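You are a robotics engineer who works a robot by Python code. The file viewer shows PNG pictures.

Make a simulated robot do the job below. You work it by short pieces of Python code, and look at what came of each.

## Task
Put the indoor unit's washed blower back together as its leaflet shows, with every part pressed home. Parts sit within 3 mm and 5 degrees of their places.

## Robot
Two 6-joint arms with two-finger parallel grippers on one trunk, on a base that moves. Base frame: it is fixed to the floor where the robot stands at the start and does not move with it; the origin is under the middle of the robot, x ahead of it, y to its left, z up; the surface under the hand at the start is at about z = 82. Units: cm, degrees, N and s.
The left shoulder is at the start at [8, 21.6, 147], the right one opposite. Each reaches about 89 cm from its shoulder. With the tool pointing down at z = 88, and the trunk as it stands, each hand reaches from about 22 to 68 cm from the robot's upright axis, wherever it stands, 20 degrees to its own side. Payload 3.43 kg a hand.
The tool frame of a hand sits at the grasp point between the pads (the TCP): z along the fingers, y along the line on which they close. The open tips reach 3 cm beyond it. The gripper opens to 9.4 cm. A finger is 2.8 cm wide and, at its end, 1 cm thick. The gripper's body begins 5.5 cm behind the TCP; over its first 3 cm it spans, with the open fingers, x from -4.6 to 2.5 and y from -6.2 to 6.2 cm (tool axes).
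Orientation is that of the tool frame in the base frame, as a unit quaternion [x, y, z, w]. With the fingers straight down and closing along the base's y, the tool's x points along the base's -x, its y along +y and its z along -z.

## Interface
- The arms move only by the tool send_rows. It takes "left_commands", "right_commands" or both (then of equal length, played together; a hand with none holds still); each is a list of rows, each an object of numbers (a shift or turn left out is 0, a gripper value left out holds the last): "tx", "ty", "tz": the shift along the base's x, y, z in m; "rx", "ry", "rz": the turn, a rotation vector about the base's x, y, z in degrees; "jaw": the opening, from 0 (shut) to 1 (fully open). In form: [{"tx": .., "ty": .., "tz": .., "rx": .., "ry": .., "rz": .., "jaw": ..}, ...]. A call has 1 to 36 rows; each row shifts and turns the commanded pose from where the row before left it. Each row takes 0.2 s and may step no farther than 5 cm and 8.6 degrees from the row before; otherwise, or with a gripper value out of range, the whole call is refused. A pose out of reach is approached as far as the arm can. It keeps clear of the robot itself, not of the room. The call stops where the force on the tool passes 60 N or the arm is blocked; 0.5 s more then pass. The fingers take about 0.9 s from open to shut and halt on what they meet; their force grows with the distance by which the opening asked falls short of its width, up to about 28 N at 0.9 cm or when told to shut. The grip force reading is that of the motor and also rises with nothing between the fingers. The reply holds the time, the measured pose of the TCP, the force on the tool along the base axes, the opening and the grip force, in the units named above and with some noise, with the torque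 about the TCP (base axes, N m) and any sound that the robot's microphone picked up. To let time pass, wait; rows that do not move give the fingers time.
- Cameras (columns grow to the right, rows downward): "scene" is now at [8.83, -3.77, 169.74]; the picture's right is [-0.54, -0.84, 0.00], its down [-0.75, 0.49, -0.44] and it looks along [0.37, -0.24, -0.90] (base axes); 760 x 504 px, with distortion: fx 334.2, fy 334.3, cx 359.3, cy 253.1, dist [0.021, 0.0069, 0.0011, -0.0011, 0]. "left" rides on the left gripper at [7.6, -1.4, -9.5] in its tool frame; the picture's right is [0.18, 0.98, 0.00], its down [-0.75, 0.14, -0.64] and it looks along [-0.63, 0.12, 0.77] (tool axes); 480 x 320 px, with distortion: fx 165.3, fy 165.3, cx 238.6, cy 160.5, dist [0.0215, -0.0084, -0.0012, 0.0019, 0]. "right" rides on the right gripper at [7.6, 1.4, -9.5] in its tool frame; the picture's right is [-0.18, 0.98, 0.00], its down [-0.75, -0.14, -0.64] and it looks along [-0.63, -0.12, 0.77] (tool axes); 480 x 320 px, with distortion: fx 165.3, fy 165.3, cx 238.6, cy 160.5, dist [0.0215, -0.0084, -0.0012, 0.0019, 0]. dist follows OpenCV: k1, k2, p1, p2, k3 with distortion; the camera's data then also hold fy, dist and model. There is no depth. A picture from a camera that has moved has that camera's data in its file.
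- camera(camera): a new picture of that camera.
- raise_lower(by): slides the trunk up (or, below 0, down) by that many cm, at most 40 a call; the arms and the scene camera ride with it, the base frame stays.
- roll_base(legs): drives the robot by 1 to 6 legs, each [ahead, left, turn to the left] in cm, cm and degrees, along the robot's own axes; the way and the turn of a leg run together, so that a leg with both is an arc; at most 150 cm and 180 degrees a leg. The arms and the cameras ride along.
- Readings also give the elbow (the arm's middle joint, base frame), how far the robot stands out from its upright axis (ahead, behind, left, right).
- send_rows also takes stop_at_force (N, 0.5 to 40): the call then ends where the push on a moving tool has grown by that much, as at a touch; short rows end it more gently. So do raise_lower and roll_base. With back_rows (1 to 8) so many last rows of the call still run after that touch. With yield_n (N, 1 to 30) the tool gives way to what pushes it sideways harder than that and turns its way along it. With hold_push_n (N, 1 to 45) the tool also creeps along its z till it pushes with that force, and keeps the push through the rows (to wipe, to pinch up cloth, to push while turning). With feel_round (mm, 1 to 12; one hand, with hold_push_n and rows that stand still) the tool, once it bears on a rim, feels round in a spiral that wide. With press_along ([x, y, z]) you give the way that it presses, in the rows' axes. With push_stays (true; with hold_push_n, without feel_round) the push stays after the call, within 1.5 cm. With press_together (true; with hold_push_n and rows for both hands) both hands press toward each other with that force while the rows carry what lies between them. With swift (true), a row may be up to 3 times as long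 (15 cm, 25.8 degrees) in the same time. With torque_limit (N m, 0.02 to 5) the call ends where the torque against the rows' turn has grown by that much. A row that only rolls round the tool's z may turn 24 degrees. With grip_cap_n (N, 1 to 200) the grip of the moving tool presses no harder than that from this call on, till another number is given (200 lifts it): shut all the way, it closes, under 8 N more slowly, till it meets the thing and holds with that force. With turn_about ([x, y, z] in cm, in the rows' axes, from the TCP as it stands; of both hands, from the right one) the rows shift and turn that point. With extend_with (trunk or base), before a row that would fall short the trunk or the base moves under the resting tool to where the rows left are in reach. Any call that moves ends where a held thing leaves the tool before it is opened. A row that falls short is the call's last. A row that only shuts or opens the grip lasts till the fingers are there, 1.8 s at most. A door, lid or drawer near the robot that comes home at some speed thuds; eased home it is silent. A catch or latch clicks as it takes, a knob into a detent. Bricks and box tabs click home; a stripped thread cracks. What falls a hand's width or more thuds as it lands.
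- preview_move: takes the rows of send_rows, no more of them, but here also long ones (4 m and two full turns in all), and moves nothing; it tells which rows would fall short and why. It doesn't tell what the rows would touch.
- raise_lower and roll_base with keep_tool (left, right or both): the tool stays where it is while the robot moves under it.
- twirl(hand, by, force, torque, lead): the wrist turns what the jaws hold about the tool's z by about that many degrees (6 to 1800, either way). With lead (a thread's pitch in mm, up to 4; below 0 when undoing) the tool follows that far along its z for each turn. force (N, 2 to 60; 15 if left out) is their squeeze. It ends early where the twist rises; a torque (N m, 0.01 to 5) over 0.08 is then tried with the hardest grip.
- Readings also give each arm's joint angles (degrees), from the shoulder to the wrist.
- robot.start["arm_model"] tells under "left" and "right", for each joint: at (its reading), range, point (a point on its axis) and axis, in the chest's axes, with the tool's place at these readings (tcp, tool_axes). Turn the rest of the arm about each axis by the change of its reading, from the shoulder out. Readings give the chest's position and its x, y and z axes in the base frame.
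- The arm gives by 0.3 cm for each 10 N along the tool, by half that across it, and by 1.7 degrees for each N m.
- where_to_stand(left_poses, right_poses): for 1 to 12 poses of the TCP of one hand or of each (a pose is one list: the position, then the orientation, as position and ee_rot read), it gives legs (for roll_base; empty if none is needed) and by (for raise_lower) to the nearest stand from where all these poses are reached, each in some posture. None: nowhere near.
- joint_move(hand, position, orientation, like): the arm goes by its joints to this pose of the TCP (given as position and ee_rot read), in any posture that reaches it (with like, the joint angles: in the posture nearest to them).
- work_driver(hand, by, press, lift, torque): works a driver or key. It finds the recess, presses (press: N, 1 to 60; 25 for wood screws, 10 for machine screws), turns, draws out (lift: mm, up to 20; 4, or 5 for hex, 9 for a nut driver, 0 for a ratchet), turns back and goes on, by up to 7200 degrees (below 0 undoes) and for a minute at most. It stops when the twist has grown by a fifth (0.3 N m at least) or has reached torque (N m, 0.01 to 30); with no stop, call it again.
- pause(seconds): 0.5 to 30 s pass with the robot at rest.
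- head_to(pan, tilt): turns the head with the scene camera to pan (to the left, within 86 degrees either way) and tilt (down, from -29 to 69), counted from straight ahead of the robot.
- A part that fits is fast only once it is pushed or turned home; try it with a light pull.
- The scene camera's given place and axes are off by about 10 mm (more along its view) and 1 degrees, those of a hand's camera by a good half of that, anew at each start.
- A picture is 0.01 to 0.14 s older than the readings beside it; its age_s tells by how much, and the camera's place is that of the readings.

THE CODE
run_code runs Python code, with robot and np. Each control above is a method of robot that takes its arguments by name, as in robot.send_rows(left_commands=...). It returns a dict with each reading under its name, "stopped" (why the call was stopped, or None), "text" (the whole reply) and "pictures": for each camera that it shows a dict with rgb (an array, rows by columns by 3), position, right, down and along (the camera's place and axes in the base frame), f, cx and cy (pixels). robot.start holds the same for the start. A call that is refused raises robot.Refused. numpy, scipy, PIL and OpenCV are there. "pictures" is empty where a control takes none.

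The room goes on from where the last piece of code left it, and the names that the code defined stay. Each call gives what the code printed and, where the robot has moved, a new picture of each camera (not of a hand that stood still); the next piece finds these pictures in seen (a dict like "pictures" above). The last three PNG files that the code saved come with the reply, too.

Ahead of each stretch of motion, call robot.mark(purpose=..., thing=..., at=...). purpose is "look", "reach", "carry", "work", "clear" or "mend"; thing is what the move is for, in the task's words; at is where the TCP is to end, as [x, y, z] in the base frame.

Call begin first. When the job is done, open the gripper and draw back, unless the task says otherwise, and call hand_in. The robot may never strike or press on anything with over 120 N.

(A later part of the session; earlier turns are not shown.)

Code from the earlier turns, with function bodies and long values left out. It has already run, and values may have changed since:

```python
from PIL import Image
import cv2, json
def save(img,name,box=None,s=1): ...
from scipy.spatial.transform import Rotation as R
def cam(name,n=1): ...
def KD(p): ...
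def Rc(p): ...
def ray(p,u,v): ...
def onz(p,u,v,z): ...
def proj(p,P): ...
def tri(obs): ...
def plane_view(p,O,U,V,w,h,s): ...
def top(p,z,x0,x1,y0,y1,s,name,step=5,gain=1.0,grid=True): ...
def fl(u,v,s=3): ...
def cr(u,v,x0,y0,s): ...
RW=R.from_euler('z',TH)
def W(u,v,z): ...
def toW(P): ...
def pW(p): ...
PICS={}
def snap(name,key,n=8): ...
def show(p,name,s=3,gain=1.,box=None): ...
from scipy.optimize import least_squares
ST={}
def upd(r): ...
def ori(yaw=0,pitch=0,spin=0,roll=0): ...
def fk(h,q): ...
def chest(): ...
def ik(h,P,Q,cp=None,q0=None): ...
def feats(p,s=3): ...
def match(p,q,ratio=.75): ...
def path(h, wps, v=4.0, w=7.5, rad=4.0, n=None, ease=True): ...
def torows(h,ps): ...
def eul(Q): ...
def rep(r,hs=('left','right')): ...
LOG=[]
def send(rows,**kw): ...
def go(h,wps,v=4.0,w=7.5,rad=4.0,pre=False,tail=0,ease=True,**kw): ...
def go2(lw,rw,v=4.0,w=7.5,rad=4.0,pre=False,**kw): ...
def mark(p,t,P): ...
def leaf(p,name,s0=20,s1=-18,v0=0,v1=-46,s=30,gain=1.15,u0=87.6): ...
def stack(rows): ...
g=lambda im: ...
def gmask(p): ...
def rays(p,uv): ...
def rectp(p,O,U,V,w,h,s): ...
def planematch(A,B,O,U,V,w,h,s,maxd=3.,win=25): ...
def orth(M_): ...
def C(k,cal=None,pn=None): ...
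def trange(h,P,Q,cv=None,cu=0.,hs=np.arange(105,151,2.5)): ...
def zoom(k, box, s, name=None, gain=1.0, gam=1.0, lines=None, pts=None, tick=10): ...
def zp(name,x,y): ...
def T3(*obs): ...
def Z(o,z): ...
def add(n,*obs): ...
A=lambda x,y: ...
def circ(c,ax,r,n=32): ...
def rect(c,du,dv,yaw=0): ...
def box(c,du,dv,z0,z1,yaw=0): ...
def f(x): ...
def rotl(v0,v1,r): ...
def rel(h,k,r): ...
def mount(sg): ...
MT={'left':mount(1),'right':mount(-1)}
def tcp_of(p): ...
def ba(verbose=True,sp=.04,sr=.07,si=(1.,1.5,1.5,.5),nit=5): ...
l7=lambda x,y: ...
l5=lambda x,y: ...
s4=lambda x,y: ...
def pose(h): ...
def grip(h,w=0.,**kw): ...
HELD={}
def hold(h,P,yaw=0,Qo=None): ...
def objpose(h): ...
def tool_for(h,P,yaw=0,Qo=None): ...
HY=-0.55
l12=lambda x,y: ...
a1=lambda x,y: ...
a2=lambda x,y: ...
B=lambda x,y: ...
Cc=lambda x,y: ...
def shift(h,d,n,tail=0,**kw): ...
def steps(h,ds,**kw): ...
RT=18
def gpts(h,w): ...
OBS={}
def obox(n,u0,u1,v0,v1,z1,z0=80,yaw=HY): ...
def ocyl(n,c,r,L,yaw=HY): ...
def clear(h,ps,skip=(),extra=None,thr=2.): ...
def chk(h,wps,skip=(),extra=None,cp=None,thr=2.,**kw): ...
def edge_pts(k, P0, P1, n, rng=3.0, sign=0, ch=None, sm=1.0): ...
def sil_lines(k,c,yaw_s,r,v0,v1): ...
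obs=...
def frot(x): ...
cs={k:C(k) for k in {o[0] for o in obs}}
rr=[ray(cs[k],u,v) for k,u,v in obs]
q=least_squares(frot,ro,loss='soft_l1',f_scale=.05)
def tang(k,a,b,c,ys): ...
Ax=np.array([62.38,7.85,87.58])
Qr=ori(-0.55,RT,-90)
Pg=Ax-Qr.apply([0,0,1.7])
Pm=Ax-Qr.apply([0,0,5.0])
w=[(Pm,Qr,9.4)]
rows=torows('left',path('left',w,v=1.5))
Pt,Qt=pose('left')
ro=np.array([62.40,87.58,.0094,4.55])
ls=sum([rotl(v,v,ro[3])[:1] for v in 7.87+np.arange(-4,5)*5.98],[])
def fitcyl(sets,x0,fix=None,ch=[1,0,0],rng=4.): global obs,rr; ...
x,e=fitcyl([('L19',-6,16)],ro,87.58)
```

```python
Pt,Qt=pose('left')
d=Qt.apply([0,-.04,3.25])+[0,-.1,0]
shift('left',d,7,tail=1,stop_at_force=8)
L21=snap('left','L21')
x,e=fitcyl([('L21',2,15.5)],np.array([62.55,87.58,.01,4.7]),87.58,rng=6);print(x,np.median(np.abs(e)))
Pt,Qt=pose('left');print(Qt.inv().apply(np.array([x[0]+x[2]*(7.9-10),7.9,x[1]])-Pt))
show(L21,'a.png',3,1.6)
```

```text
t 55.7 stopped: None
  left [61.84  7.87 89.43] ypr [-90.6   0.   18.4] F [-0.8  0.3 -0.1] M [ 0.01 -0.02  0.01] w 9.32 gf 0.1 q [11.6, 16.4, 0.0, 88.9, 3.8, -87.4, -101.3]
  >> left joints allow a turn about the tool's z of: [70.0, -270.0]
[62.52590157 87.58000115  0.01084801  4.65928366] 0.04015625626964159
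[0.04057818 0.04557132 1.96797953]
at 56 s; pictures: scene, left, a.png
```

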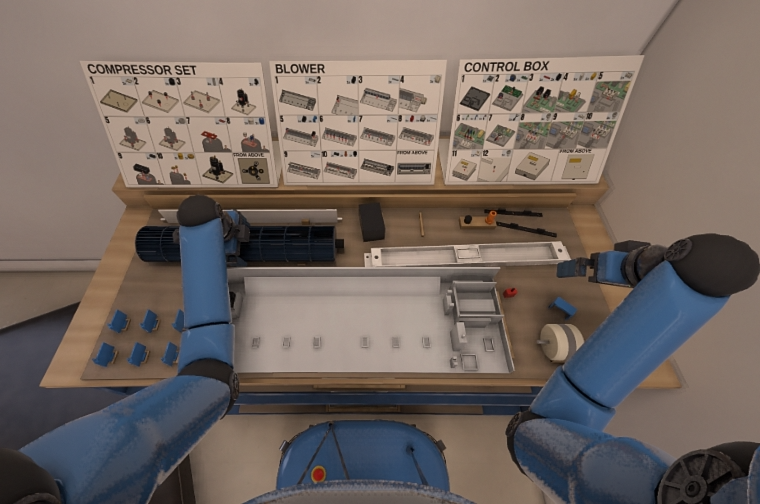

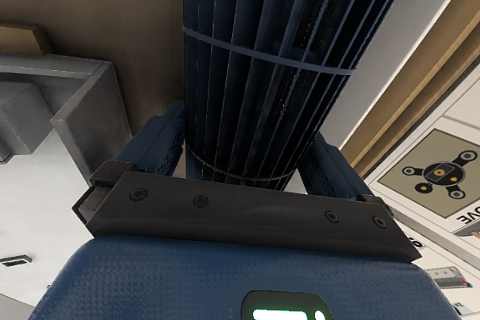

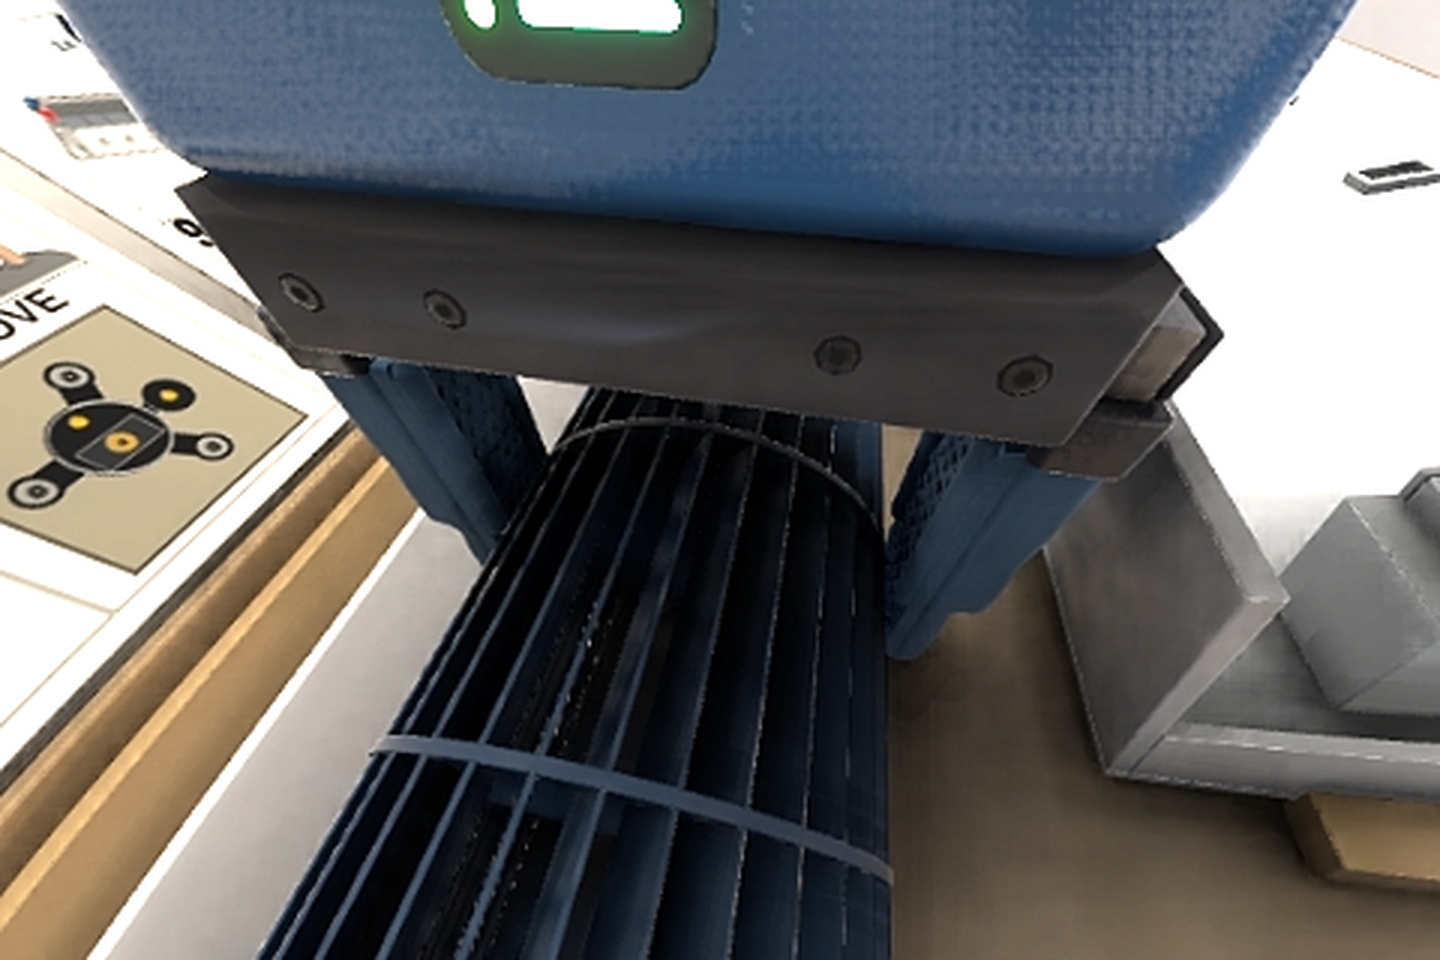

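```python
grip('left')
L22=snap('left','L22')
x,e=fitcyl([('L22',2,15.5)],np.array([62.55,87.58,.01,4.66]),87.58,rng=5);print(x,np.median(np.abs(e)))
mark('carry','rotor',(45.9,-17.9,90.5))
if ST['left_width']>8.5:
    r=robot.raise_lower(by=10);upd(r);rep(r)
    L23=snap('left','L23');S9=snap('scene','S9')
    show(L23,'a.png',3,1.6)
```

```text
t 56.9 stopped: None
  left [61.87  7.87 89.47] ypr [-90.6   0.1  18.3] F [-0.3 -0.4  0.6] M [-0.03  0.   -0.03] w 9.14 gf 27.9 q [11.6, 16.5, 0.0, 88.8, 3.8, -87.5, -101.3]
  >> left joints allow a turn about the tool's z of: [70.0, -270.0]
[62.52733756 87.58000079  0.01069843  4.65499352] 0.03119094155232016
t 58.7 stopped: None
  left [61.85  8.15 99.28] ypr [-90.5   0.   18.1] F [ 0.3 -0.3 -3.8] M [-0.01 -0.02 -0.02] w 9.14 gf 27.9 q [11.6, 16.4, 0.0, 89.1, 3.8, -87.8, -101.3]
  right [ 44.03 -65.77 114.69] ypr [-10.1  24.9   0. ] F [ 0.3 -0.4  0.2] M [-0.01 -0.    0.  ] w 9.4 gf 0.0 q [39.3, 6.9, 0.0, 131.3, 13.3, -115.4, -21.3]
at 59 s; pictures: scene, right, left, a.png
```

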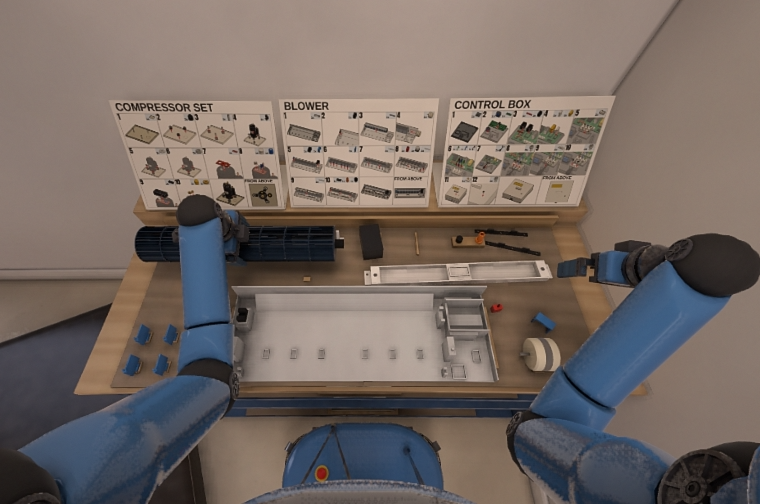

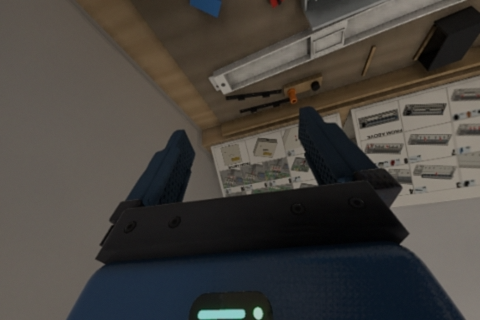

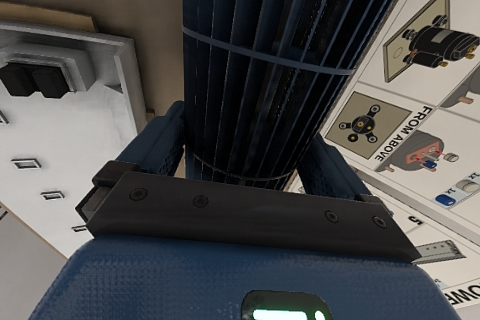

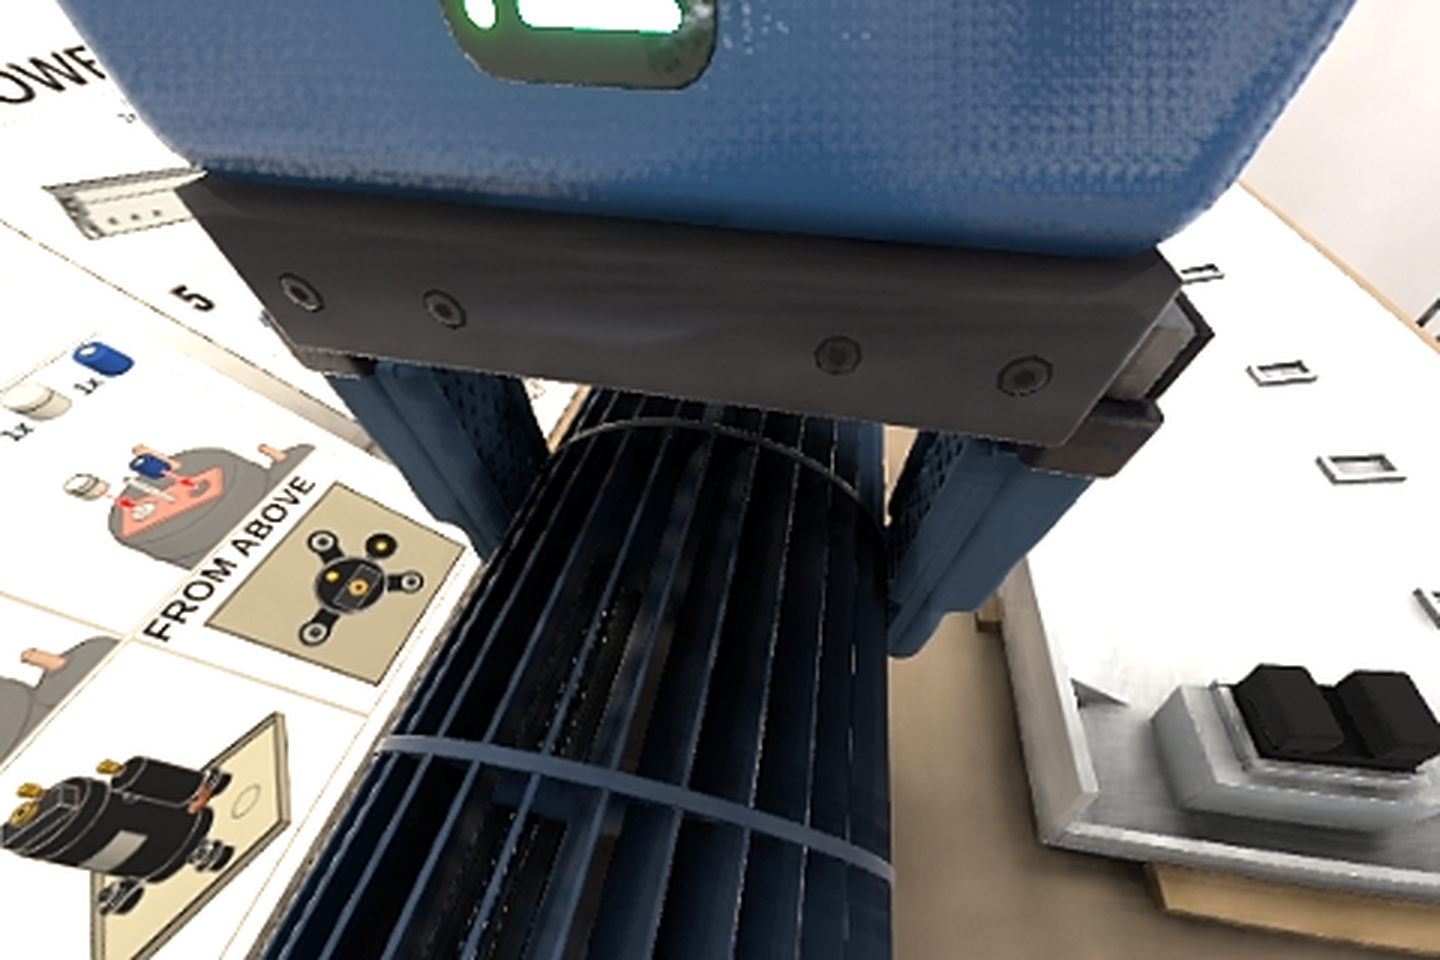

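```python
def TP(k):
    q=dict(PICS[k]); h=q['cam']; t,m=MT[h]; q['position']=t; q['right'],q['down'],q['along']=m.as_matrix().T; PICS['T'+k]=q; return 'T'+k
k=TP('L23');p=C(k)
for pts in [[(385,745),(500,762),(600,785),(700,809),(800,838),(885,868)],[(575,438),(640,423),(700,426),(780,446),(840,482)]]:
    xs=[]
    for xy in pts:
        o,d=ray(p,*fl(*xy)); oc=o[1:]-[0,1.87]; A_=d[1:]@d[1:];B_=2*oc@d[1:];C_=oc@oc-4.62**2; D_=B_*B_-4*A_*C_
        if D_>0: xs.append((o+d*(-B_-np.sqrt(D_))/2/A_)[0])
    print(np.round(xs,2))
a=zoom('S7',(530,310,595,372),10,'a1',1.4,.8,tick=5);b=zoom('R1',(205,45,295,135),7,'a2',1.8,.8)
Image.fromarray(stack([[a,b]])).save('a.png')
zoom('S6',(395,262,525,335),10,'b.png',1.3,1,tick=5)
```

```text
[6.11 6.13 6.11 6.09 6.03]
[-0.21 -0.11 -0.09 -0.13 -0.09]
at 59 s; pictures: a.png, b.png
```

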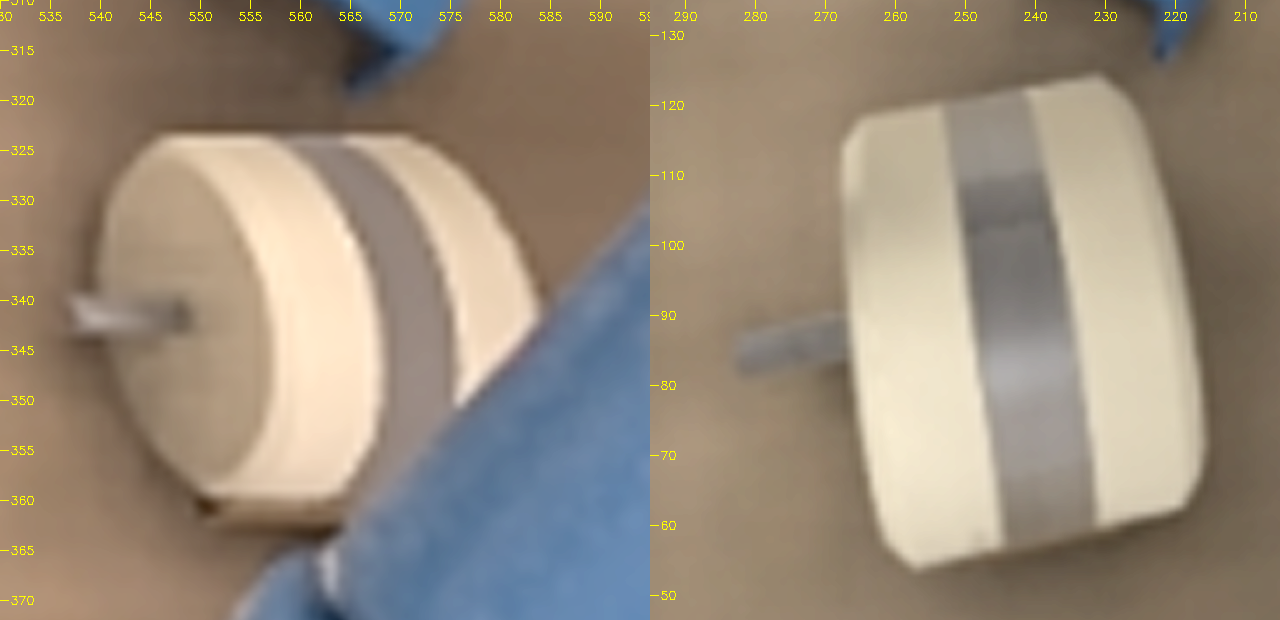

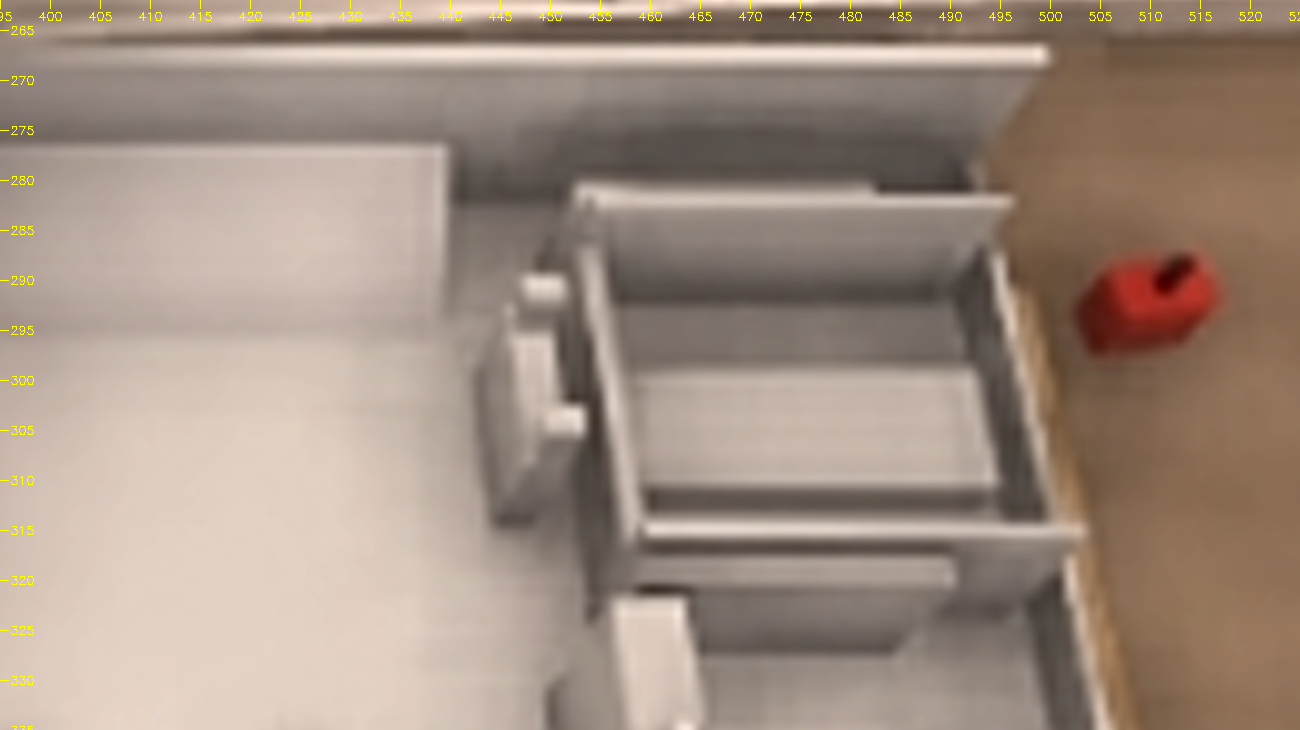

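```python
print('tip',T3(zp('a1',77,315),zp('a2',87,356)))
def mot(c,yaw,r=3.8,L=5.6,ch=.5):
    a=R.from_euler('z',yaw,degrees=True).apply([0,1,0]);c=np.array(c,float)
    return [circ(c+a*L/2,a,r-ch),circ(c+a*(L/2-ch),a,r),circ(c+a*.8,a,r),circ(c-a*.8,a,r),circ(c-a*(L/2-ch),a,r),circ(c-a*L/2,a,r-ch),[c,c+a*(L/2+2.6)]]
obs=[zp('a1',x,y) for x,y in[(180,133),(300,133),(400,134),(230,497),(320,497)]]+[zp('a2',x-650,y) for x,y in[(880,113),(985,97),(1090,78),(930,567),(1050,537),(1170,511)]]
cs={k:C(k) for k in {o[0] for o in obs}}; rr=[ray(cs[k],u,v) for k,u,v in obs]
def g(x): 
    y=x.copy(); y[0]=x[0]+x[2]*(10+68); return frot(y)
q=least_squares(g,[37,87,0,3.8]);print(q.x,q.fun.round(2))
m=mot((q.x[0],-68.3,q.x[1]),-np.degrees(q.x[2]),q.x[3])
a=zoom('S7',(530,310,595,372),10,'x',1.4,.8,tick=5,lines=m);b=zoom('R1',(205,45,295,135),7,'x',1.8,.8,lines=m)
Image.fromarray(stack([[a,b]])).save('a.png')
fk_=[rect((47.68,-43.05,89.2),.65,1.0,HY),rect((44.7,-43.08,89.2),.65,1.0,HY),rect((46.2,-43.06,87.5),2.35,1.0,HY)]
a=zoom('S6',(435,280,465,320),16,'x',1.3,1,tick=5,lines=fk_);b=zoom('R0',(170,80,205,130),12.8,'x',1.5,1,lines=fk_);c=zoom('R1',(385,105,435,150),14.3,'x',1.8,1,lines=fk_)
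Image.fromarray(stack([[a,b,c]])).save('b.png')
```

```text
tip (array([ 36.54, -60.8 ,  87.42]), [[-0.0, -0.1], [-0.0, -0.1]])
[36.55805586 87.16817142  0.00971469  3.80764297] [ 0.01  0.02  0.02 -0.03 -0.04  0.01 -0.03 -0.01  0.04 -0.01  0.  ]
at 59 s; pictures: a.png, b.png
```

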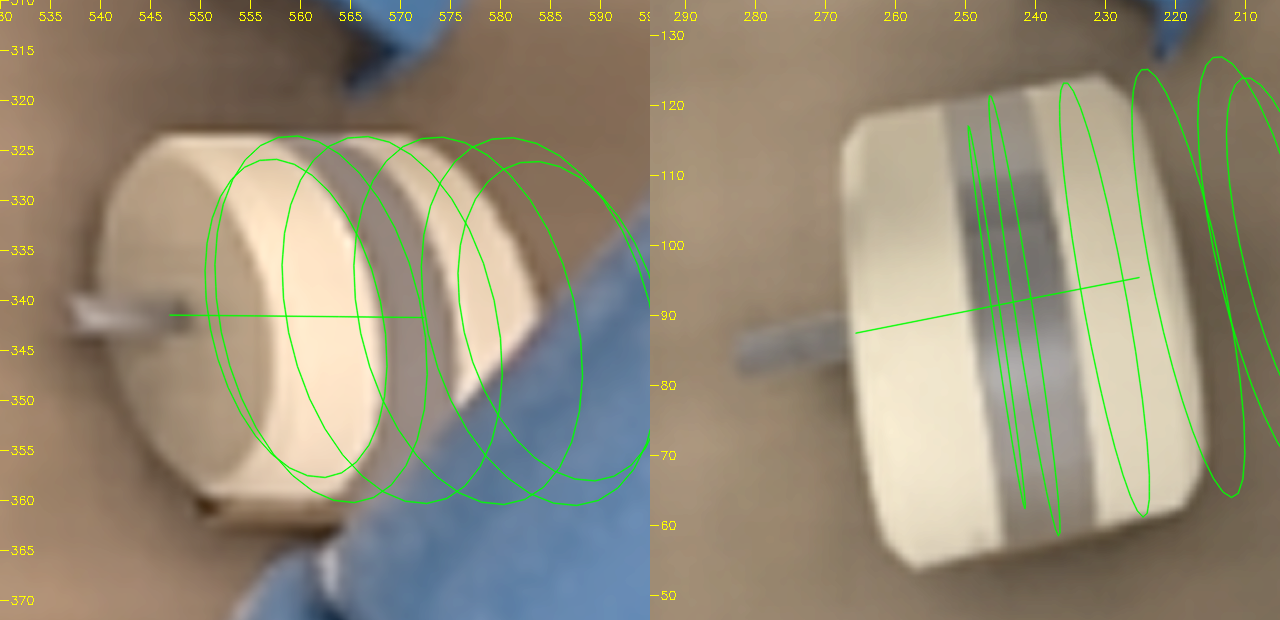

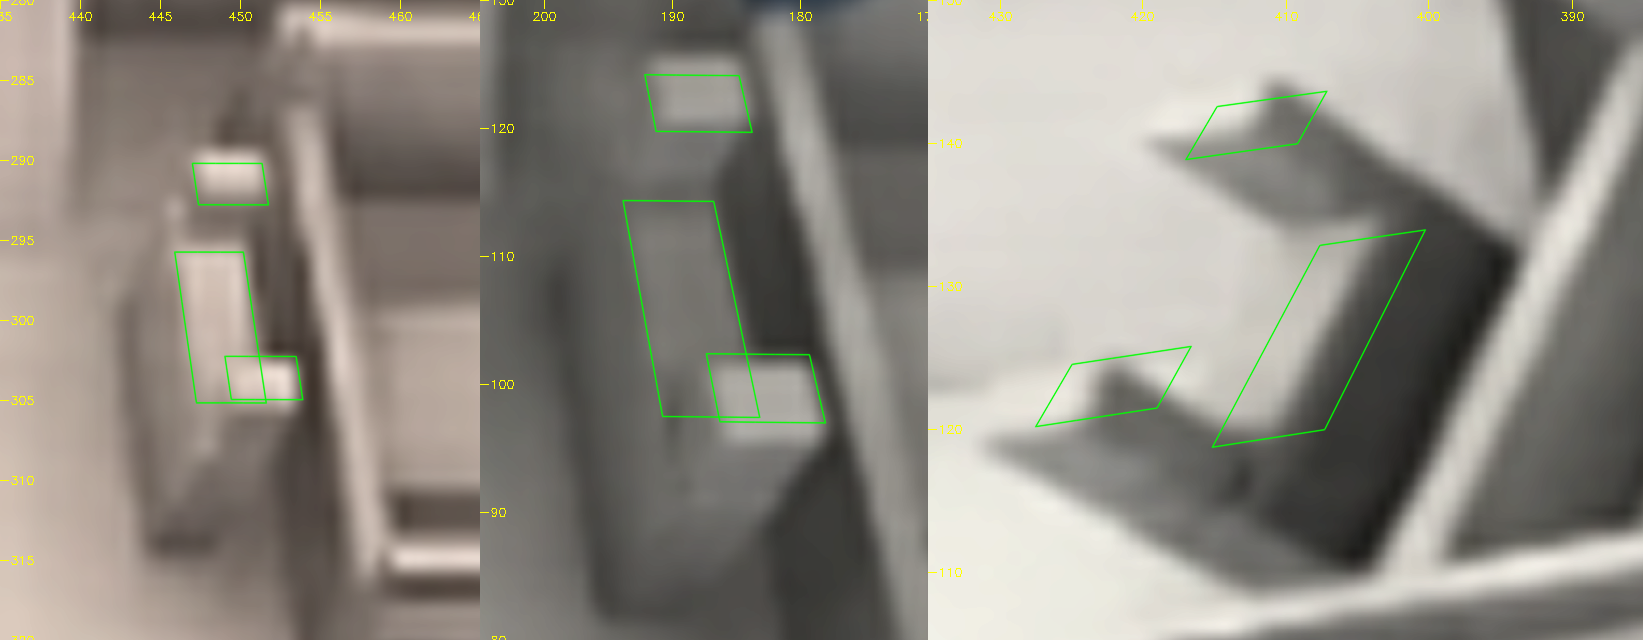

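```python
s6=lambda x,y:('S6',435+x/16,280+y/16);r0=lambda x,y:('R0',205-(x-480)/12.8,130-y/12.8);r1=lambda x,y:('R1',435-(x-928)/14.3,150-y/14.3)
print(T3(r0(725,444),r1(978,443)))
print(T3(r0(808,364),r1(1103,366),s6(294,364)))
print(T3(r0(657,122),r1(1140,143),s6(202,197)))
print(T3(r0(738,56),r1(1270,78),s6(263,150)))
print('floor',T3(r0(716,190),r1(1378,219),s6(244,238)))
print('foot',T3(s6(214,553),r1(1362,573)))
print('ramp',T3(('S6',395+447/10,262+143/10),('R0',380-706/4,190-185/4),('R1',480-416/5,190-165/5)))
```

```text
(array([ 44.07, -42.49,  89.5 ]), [[-0.0, 0.0], [0.0, -0.0]])
(array([ 44.68, -43.37,  89.67]), [[-0.1, -0.5], [-0.2, 0.6], [-0.1, 0.1]])
(array([ 47.28, -42.48,  89.61]), [[-0.2, 0.2], [0.0, -0.1], [-0.1, 0.0]])
(array([ 47.93, -43.42,  89.68]), [[-0.1, -0.2], [-0.2, 0.5], [-0.1, 0.2]])
floor (array([ 47.31, -43.47,  87.95]), [[0.0, 0.1], [-0.1, 0.4], [-0.0, 0.3]])
foot (array([ 43.86, -43.07,  85.79]), [[0.3, -1.9], [0.9, -3.1]])
ramp (array([ 52.61, -41.95,  87.17]), [[0.3, 0.1], [0.5, 0.0], [-0.1, 0.2]])
at 59 s; pictures: none, as the robot has not moved
```

```python
HY=-0.65
Pt,Qt=pose('left')
HELD['left']=(np.array([0.,0,1.87]),ori(0,RT,-90).inv())
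Po,Qo=objpose('left');print(Po,Qo.as_euler('ZYX',degrees=True))
ROT=np.array([46.32,-18.08,89.05])
OBS.pop('rotor');ocyl('motor',(36.57,-66,87.2),3.8,5.6)
obox('fork',44.05,47.95,-43.4,-42.5,89.65)
Ph,Qh=tool_for('left',ROT+[0,0,5.8],HY)
wl=[(Ph+[1,1,2.6],Qh),(Ph,Qh)]
rp=np.vstack([circ((0,v,0),(0,1,0),4.62,16) for v in np.linspace(-24,24,25)])
chk('left',wl,extra=rp,v=3.5)
Qm=ori(-0.55,0);wr=[((36.5,-66,98.5),Qm,8.6)]
chk('right',wr)
go2(wl,wr,v=3.3,w=6)
r=send({'left':[{'tx':0.}]*2})
Po,Qo=objpose('left');print(Po,Qo.as_euler('ZYX',degrees=True))
L24=snap('left','L24');R6=snap('right','R6');S10=snap('scene','S10')
def rotm(Po,Qo):
    a=Qo.apply([0,1,0]); return [circ(Po+a*24,a,4.62),circ(Po-a*24,a,4.62),circ(Po-a*24,a,1.2),circ(Po-a*26.1,a,1.2),[Po+a*24,Po+a*26.5]]
ls=rotm(Po,Qo)+[rect((45.98,-42.95,89.62),3.85,.9,HY),rect((46.62,7.7,89.6),3,2,HY)]
a=zoom('S10',(205,270,275,340),9,'a1',1.6,.7,lines=ls);b=zoom('S10',(405,270,475,340),9,'a2',1.6,.7,lines=ls)
Image.fromarray(stack([[a,b]])).save('a.png')
zoom('R6',(330,70,480,200),7,'b.png',2,.7,lines=ls)
```

```text
[62.43164999  8.14570955 97.506727  ] [-0.54712188 -0.11015827 -0.0463213 ]
left 11 rows; short: [] end q [-31.   -3.5   0.  108.5  -9.1 -89.4 -60.5] clear {'back': (1.4, 6, 'held'), 'bearing': (0.97, 10, 'held'), 'fork': (0.72, 10, 'held')}
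right 6 rows; short: [] end q [  40.6   -1.6    0.   111.7    0.  -110.1  -40.2] clear {}
t 61.5 stopped: None
  left [ 45.53 -18.53  96.73] ypr [-90.5   0.1  18. ] F [-0.7  0.1 -2.9] M [0.   0.03 0.04] w 9.14 gf 27.8 q [-31.5, -3.2, 0.0, 108.9, -9.2, -90.1, -59.9]
  right [ 36.39 -66.19  98.69] ypr [-0.3  0.1  0.1] F [ 0.6 -0.3 -0.1] M [-0.01  0.02  0.  ] w 8.62 gf 0.0 q [40.7, -1.5, 0.0, 112.3, 0.2, -110.7, -40.5]
  >> left joints allow a turn about the tool's z of: [110.0, -230.0]
  >> right joints allow a turn about the tool's z of: [210.0, -130.0]
t 62.0 stopped: None
  left [ 45.53 -18.52  96.75] ypr [-90.5   0.1  18.1] F [ 0.5  0.3 -4.7] M [0.01 0.02 0.01] w 9.14 gf 28.2 q [-31.5, -3.2, 0.0, 108.9, -9.2, -90.1, -60.0]
  >> left joints allow a turn about the tool's z of: [110.0, -230.0]
[ 46.11367221 -18.52537188  94.97543874] [-0.54187166 -0.07150556 -0.0612922 ]
at 62 s; pictures: scene, right, left, a.png, b.png
```

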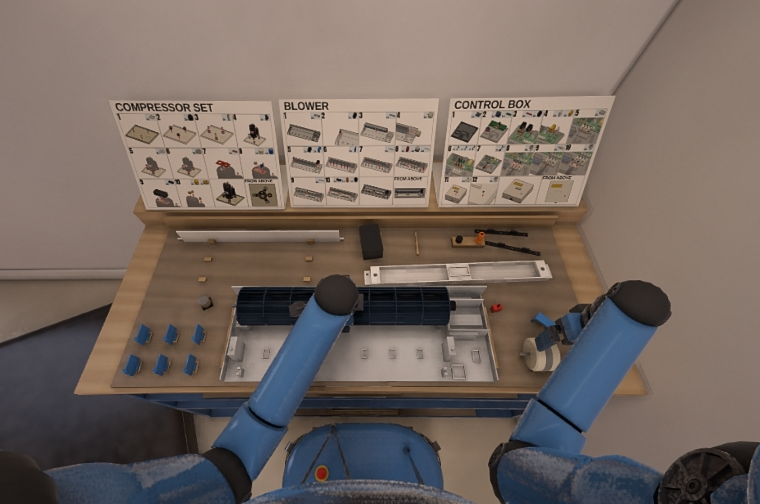

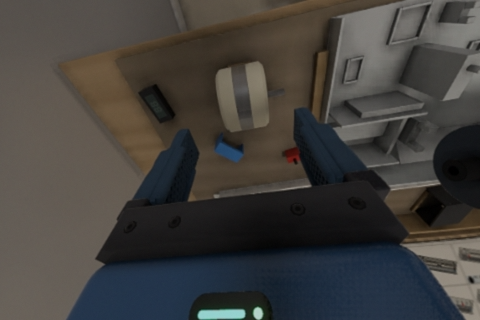

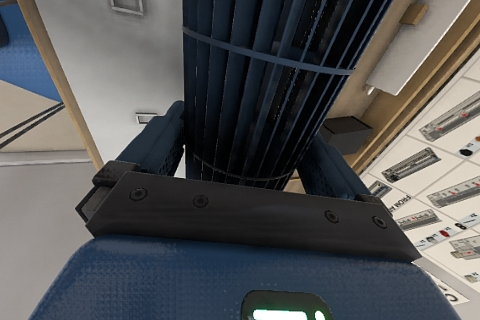

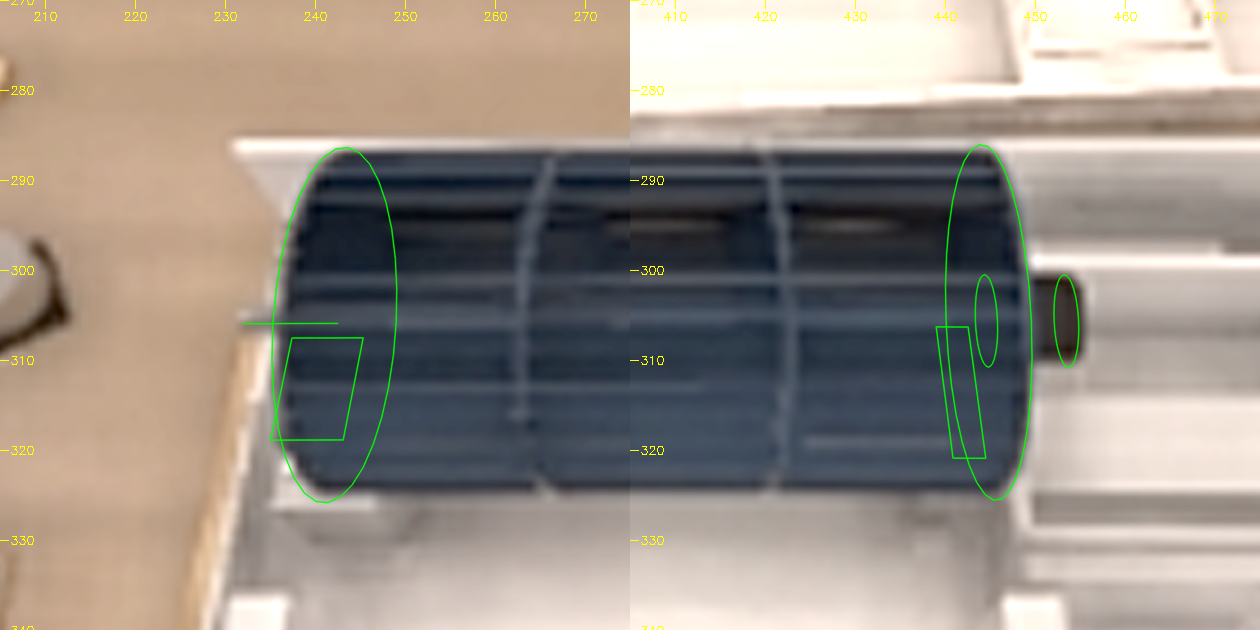

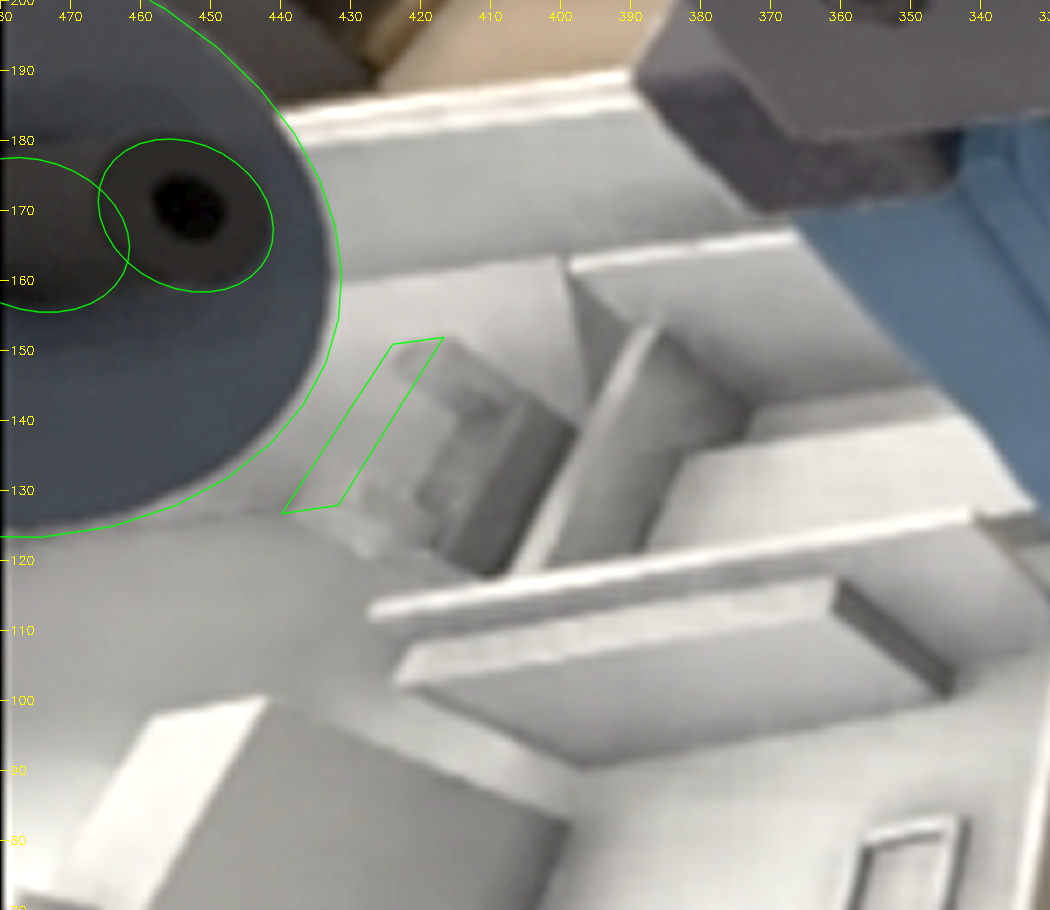

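```python
Ph,Qh=tool_for('left',ROT+[0,0,5.5],HY);Pe,_=tool_for('left',ROT+[0,0,1.6],HY)
go('left',[(Ph,Qh),(Pe,Qh)],v=[.5,1.0],rad=.3,tail=1,stop_at_force=4)
Po,Qo=objpose('left');print(Po,Qo.as_euler('ZYX',degrees=True))
R7=snap('right','R7');S11=snap('scene','S11')
ls=rotm(Po,Qo)+[rect((45.98,-42.95,89.62),3.85,.9,HY),rect((46.62,7.7,89.6),3,2,HY)]
a=zoom('S11',(220,285,270,335),12,'a1',1.6,.7);b=zoom('S11',(420,285,470,335),12,'a2',1.6,.7)
Image.fromarray(stack([[a,b]])).save('a.png')
zoom('R7',(370,90,480,190),9,'b.png',2,.7,lines=ls)
```

```text
t 64.3 stopped: None
  left [ 45.81 -17.73  92.46] ypr [-90.6   0.   18.2] F [-0.8 -0.9 -3.9] M [ 0.04  0.03 -0.01] w 9.14 gf 27.7 q [-30.2, -4.0, 0.0, 101.9, -9.0, -82.1, -60.0]
  >> left joints allow a turn about the tool's z of: [110.0, -230.0]
[ 46.39110844 -17.74049035  90.67929427] [-0.6131279  -0.17720066 -0.02275918]
at 64 s; pictures: scene, left, a.png, b.png
```

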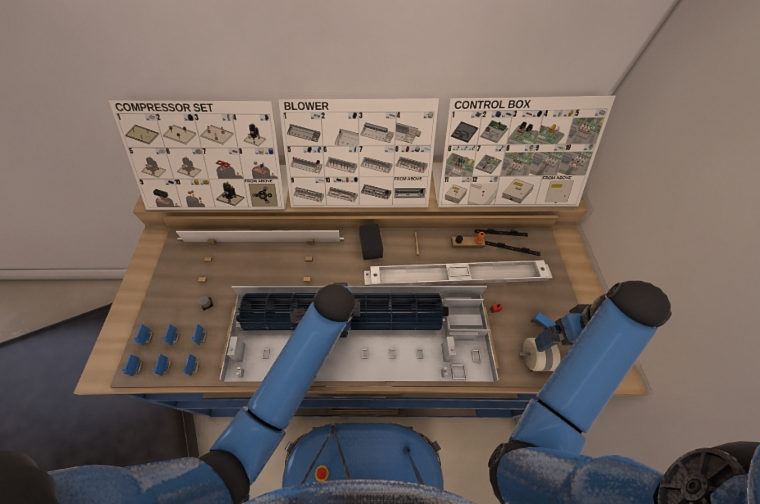

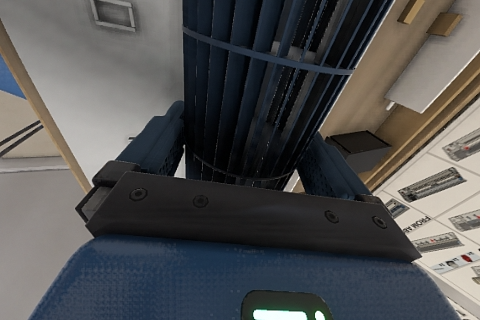

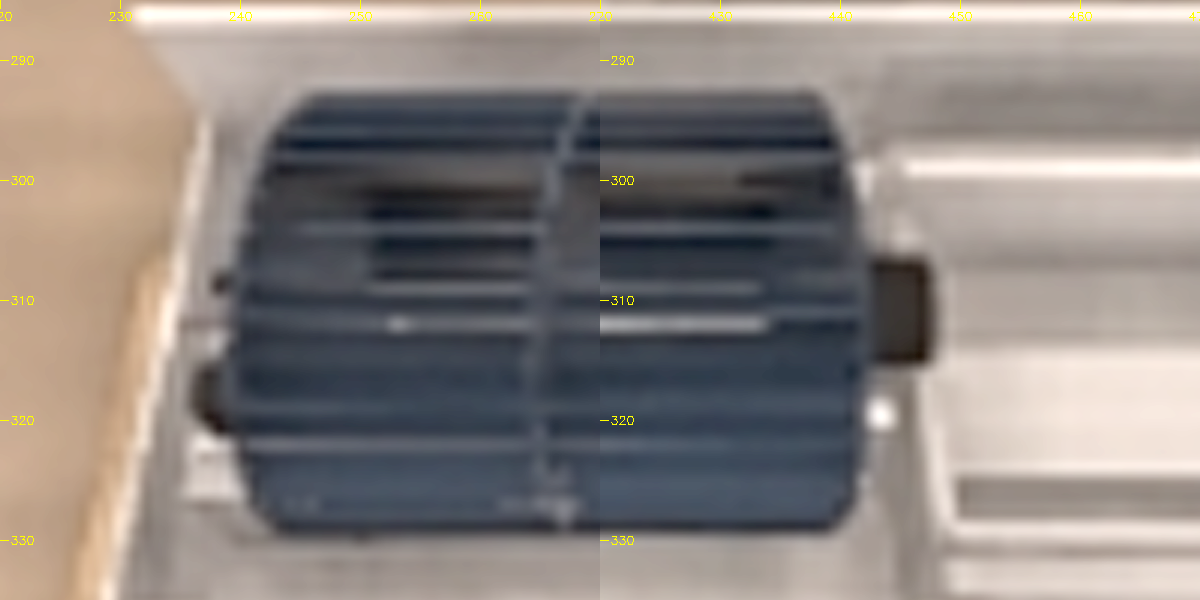

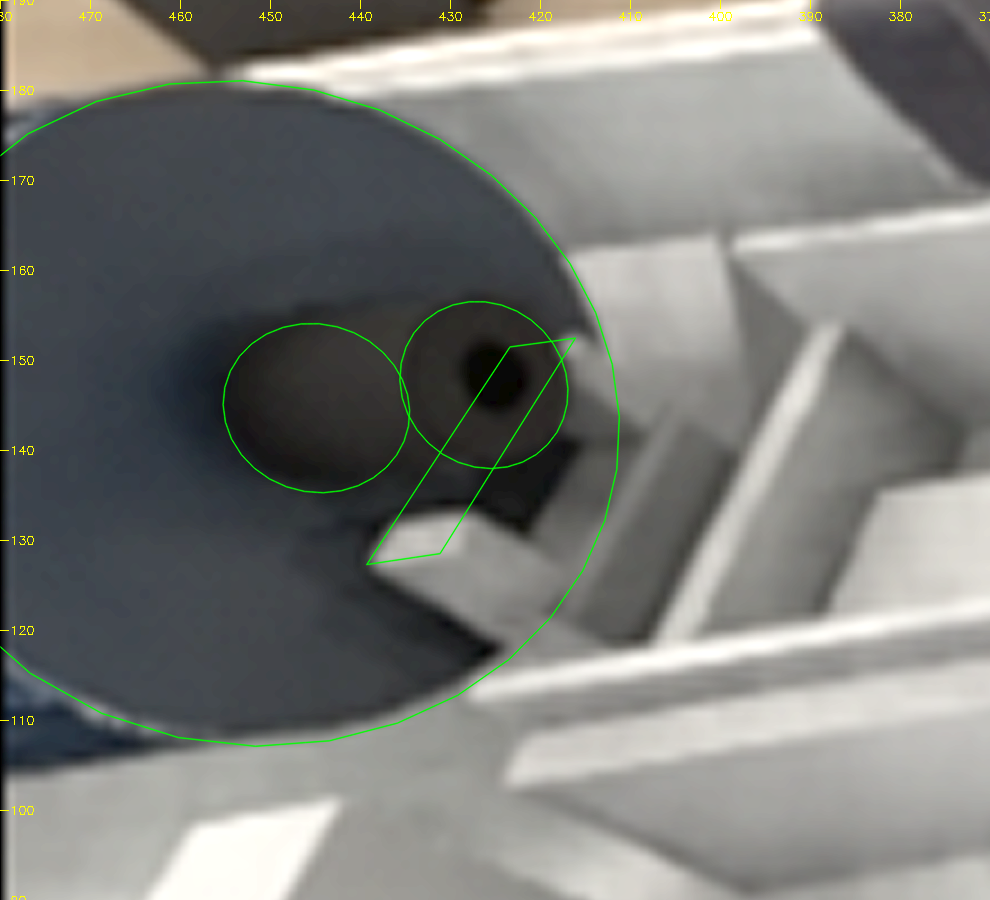

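```python
for r_ in LOG[-22:]:
    c=toW(r_['chest position']);Rch=RW.inv().as_matrix()@np.array(r_['chest axes']).T
    p,Rm,_=fk('left',r_['left_joint angles']); P=toW(r_['left_position'])
    print(r_['time'],'chest',c.round(2),R.from_matrix(orth(Rch)).as_rotvec(degrees=True).round(3),'tcp',P.round(2),'fk-tcp',(c+Rch@p-P).round(2),'R',toW(r_['right_position']).round(2))
```

```text
16.4 chest [  3.   -22.31 133.91] [ 0.002  0.012 -0.252] tcp [ 68.09 -35.69  87.49] fk-tcp [ 0.    0.21 -0.07] R [ 43.96 -65.92 100.83]
17.8 chest [  3.01 -22.33 133.91] [ 0.007  0.012 -0.252] tcp [ 68.23 -35.45  87.33] fk-tcp [0.09 0.03 0.08] R [ 43.91 -65.98 100.83]
23.1 chest [  2.91 -22.31 126.91] [ 0.005  0.012 -0.252] tcp [ 73.16 -36.77  87.5 ] fk-tcp [0.05 0.09 0.19] R [ 43.96 -65.87  93.92]
24.4 chest [  2.92 -22.32 126.9 ] [ 0.007  0.018 -0.252] tcp [ 73.16 -36.79  87.53] fk-tcp [0.07 0.13 0.15] R [ 43.97 -65.87  93.91]
29.5 chest [  2.92 -22.42 137.83] [ 0.005  0.012 -0.252] tcp [45.36  7.3  98.15] fk-tcp [ 0.02 -0.05  0.05] R [ 44.01 -65.95 104.95]
31.0 chest [  2.91 -22.41 137.83] [ 0.002  0.012 -0.252] tcp [44.89  7.77 92.92] fk-tcp [-0.01 -0.14  0.06] R [ 44.01 -65.84 104.97]
32.6 chest [  2.86 -22.44 137.91] [ 0.012 -0.007 -0.252] tcp [44.75  7.49 92.43] fk-tcp [-0.04  0.05  0.06] R [ 43.98 -65.85 104.97]
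34.4 chest [  2.87 -22.42 137.91] [ 0.006 -0.005 -0.258] tcp [45.15  7.55 92.57] fk-tcp [ 0.02 -0.06 -0.07] R [ 43.99 -65.84 104.98]
40.1 chest [  2.86 -22.47 137.89] [ 0.027 -0.006 -0.258] tcp [45.02  7.85 91.64] fk-tcp [ 0.04 -0.05  0.04] R [ 43.97 -65.89 104.97]
41.3 chest [  2.88 -22.41 137.92] [ 0.     0.    -0.246] tcp [45.05  7.82 91.77] fk-tcp [ 0.04 -0.01  0.07] R [ 44.   -65.83 105.  ]
42.9 chest [  2.62 -22.57 137.84] [ 0.084 -0.122 -0.253] tcp [44.91  7.94 91.51] fk-tcp [ 0.16 -0.11  0.13] R [ 43.86 -65.95 104.99]
44.4 chest [  2.88 -22.52 137.87] [ 0.028 -0.018 -0.253] tcp [44.94  7.96 91.53] fk-tcp [ 0.12 -0.24  0.08] R [ 43.9  -65.96 104.91]
46.1 chest [  2.95 -22.52 137.83] [-0.011  0.022 -0.246] tcp [44.99  7.76 91.81] fk-tcp [ 0.06 -0.07 -0.  ] R [ 43.95 -65.87 105.  ]
47.5 chest [  2.45 -22.77 137.81] [ 0.121 -0.145 -0.258] tcp [44.98  7.74 91.49] fk-tcp [-0.2  -0.12 -0.02] R [ 43.78 -66.06 104.92]
48.8 chest [  2.8  -22.46 137.8 ] [ 0.004  0.018 -0.246] tcp [45.01  7.72 91.5 ] fk-tcp [-0.18 -0.01 -0.12] R [ 44.15 -65.99 104.92]
52.1 chest [  2.78 -22.46 137.81] [-0.001  0.006 -0.252] tcp [59.14  7.57 97.16] fk-tcp [ 0.01 -0.14 -0.06] R [ 44.13 -65.98 104.89]
53.8 chest [  2.8  -22.45 137.81] [ 0.002  0.012 -0.252] tcp [60.93  7.94 92.47] fk-tcp [-0.02 -0.04 -0.  ] R [ 44.14 -65.98 104.88]
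55.7 chest [  2.81 -22.46 137.81] [ 0.004  0.018 -0.252] tcp [61.95  8.   89.33] fk-tcp [-0.15 -0.08  0.11] R [ 44.16 -65.98 104.87]
56.9 chest [  2.79 -22.47 137.81] [ 0.005  0.006 -0.252] tcp [61.99  8.01 89.37] fk-tcp [-0.17 -0.08  0.1 ] R [ 44.13 -65.98 104.88]
61.5 chest [  3.07 -22.37 147.87] [-0.     0.035 -0.252] tcp [ 45.58 -18.5   96.92] fk-tcp [0.14 0.09 0.1 ] R [ 36.4  -66.08  98.75]
62.0 chest [  3.04 -22.37 147.87] [-0.005  0.023 -0.252] tcp [ 45.58 -18.49  96.94] fk-tcp [0.13 0.09 0.09] R [ 36.39 -66.07  98.77]
64.3 chest [  3.04 -22.38 147.87] [ 0.001  0.023 -0.252] tcp [ 45.84 -17.76  92.55] fk-tcp [0.19 0.07 0.14] R [ 36.31 -66.15  98.76]
at 64 s; pictures: none, as the robot has not moved
```

```python
steps('left',[(-.03,-.07,-.3),(-.02,-.06,-.3)]+[(0,0,-.25)]*7,stop_at_force=7)
Po,Qo=objpose('left');print(Po,Qo.as_euler('ZYX',degrees=True))
R8=snap('right','R8');S12=snap('scene','S12')
ls=rotm(Po,Qo)+[rect((45.98,-42.95,89.62),3.85,.9,HY)]
a=zoom('S12',(220,285,270,335),12,'a1',1.6,.7,lines=ls+[rect((46.62,7.7,89.6),3,2,HY)]);b=zoom('S12',(420,285,470,335),12,'a2',1.6,.7)
Image.fromarray(stack([[a,b]])).save('a.png')
zoom('R8',(370,90,480,190),9,'b.png',2,.6,lines=ls[-3:])
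```

```text
t 66.6 stopped: stopped in row 9 (left hand): the force on the tool changed by as much as was asked; the commanded pose now lies on the row's line, as far along as the tool got
  left [ 45.97 -17.84  90.64] ypr [-90.5   0.   18.1] F [-0.4  0.2 -2.6] M [ 0.03 -0.03  0.  ] w 9.14 gf 28.0 q [-30.5, -3.8, 0.0, 98.4, -9.1, -78.9, -59.2]
  >> left joints allow a turn about the tool's z of: [110.0, -230.0]
  >> stopped in row 9 (left hand): the force on the tool changed by as much as was asked; the commanded pose now lies on the row's line, as far along as the tool got
[ 46.55592996 -17.84769929  88.86676397] [-0.51959631 -0.11396448 -0.04416973]
at 67 s; pictures: scene, left, a.png, b.png
```

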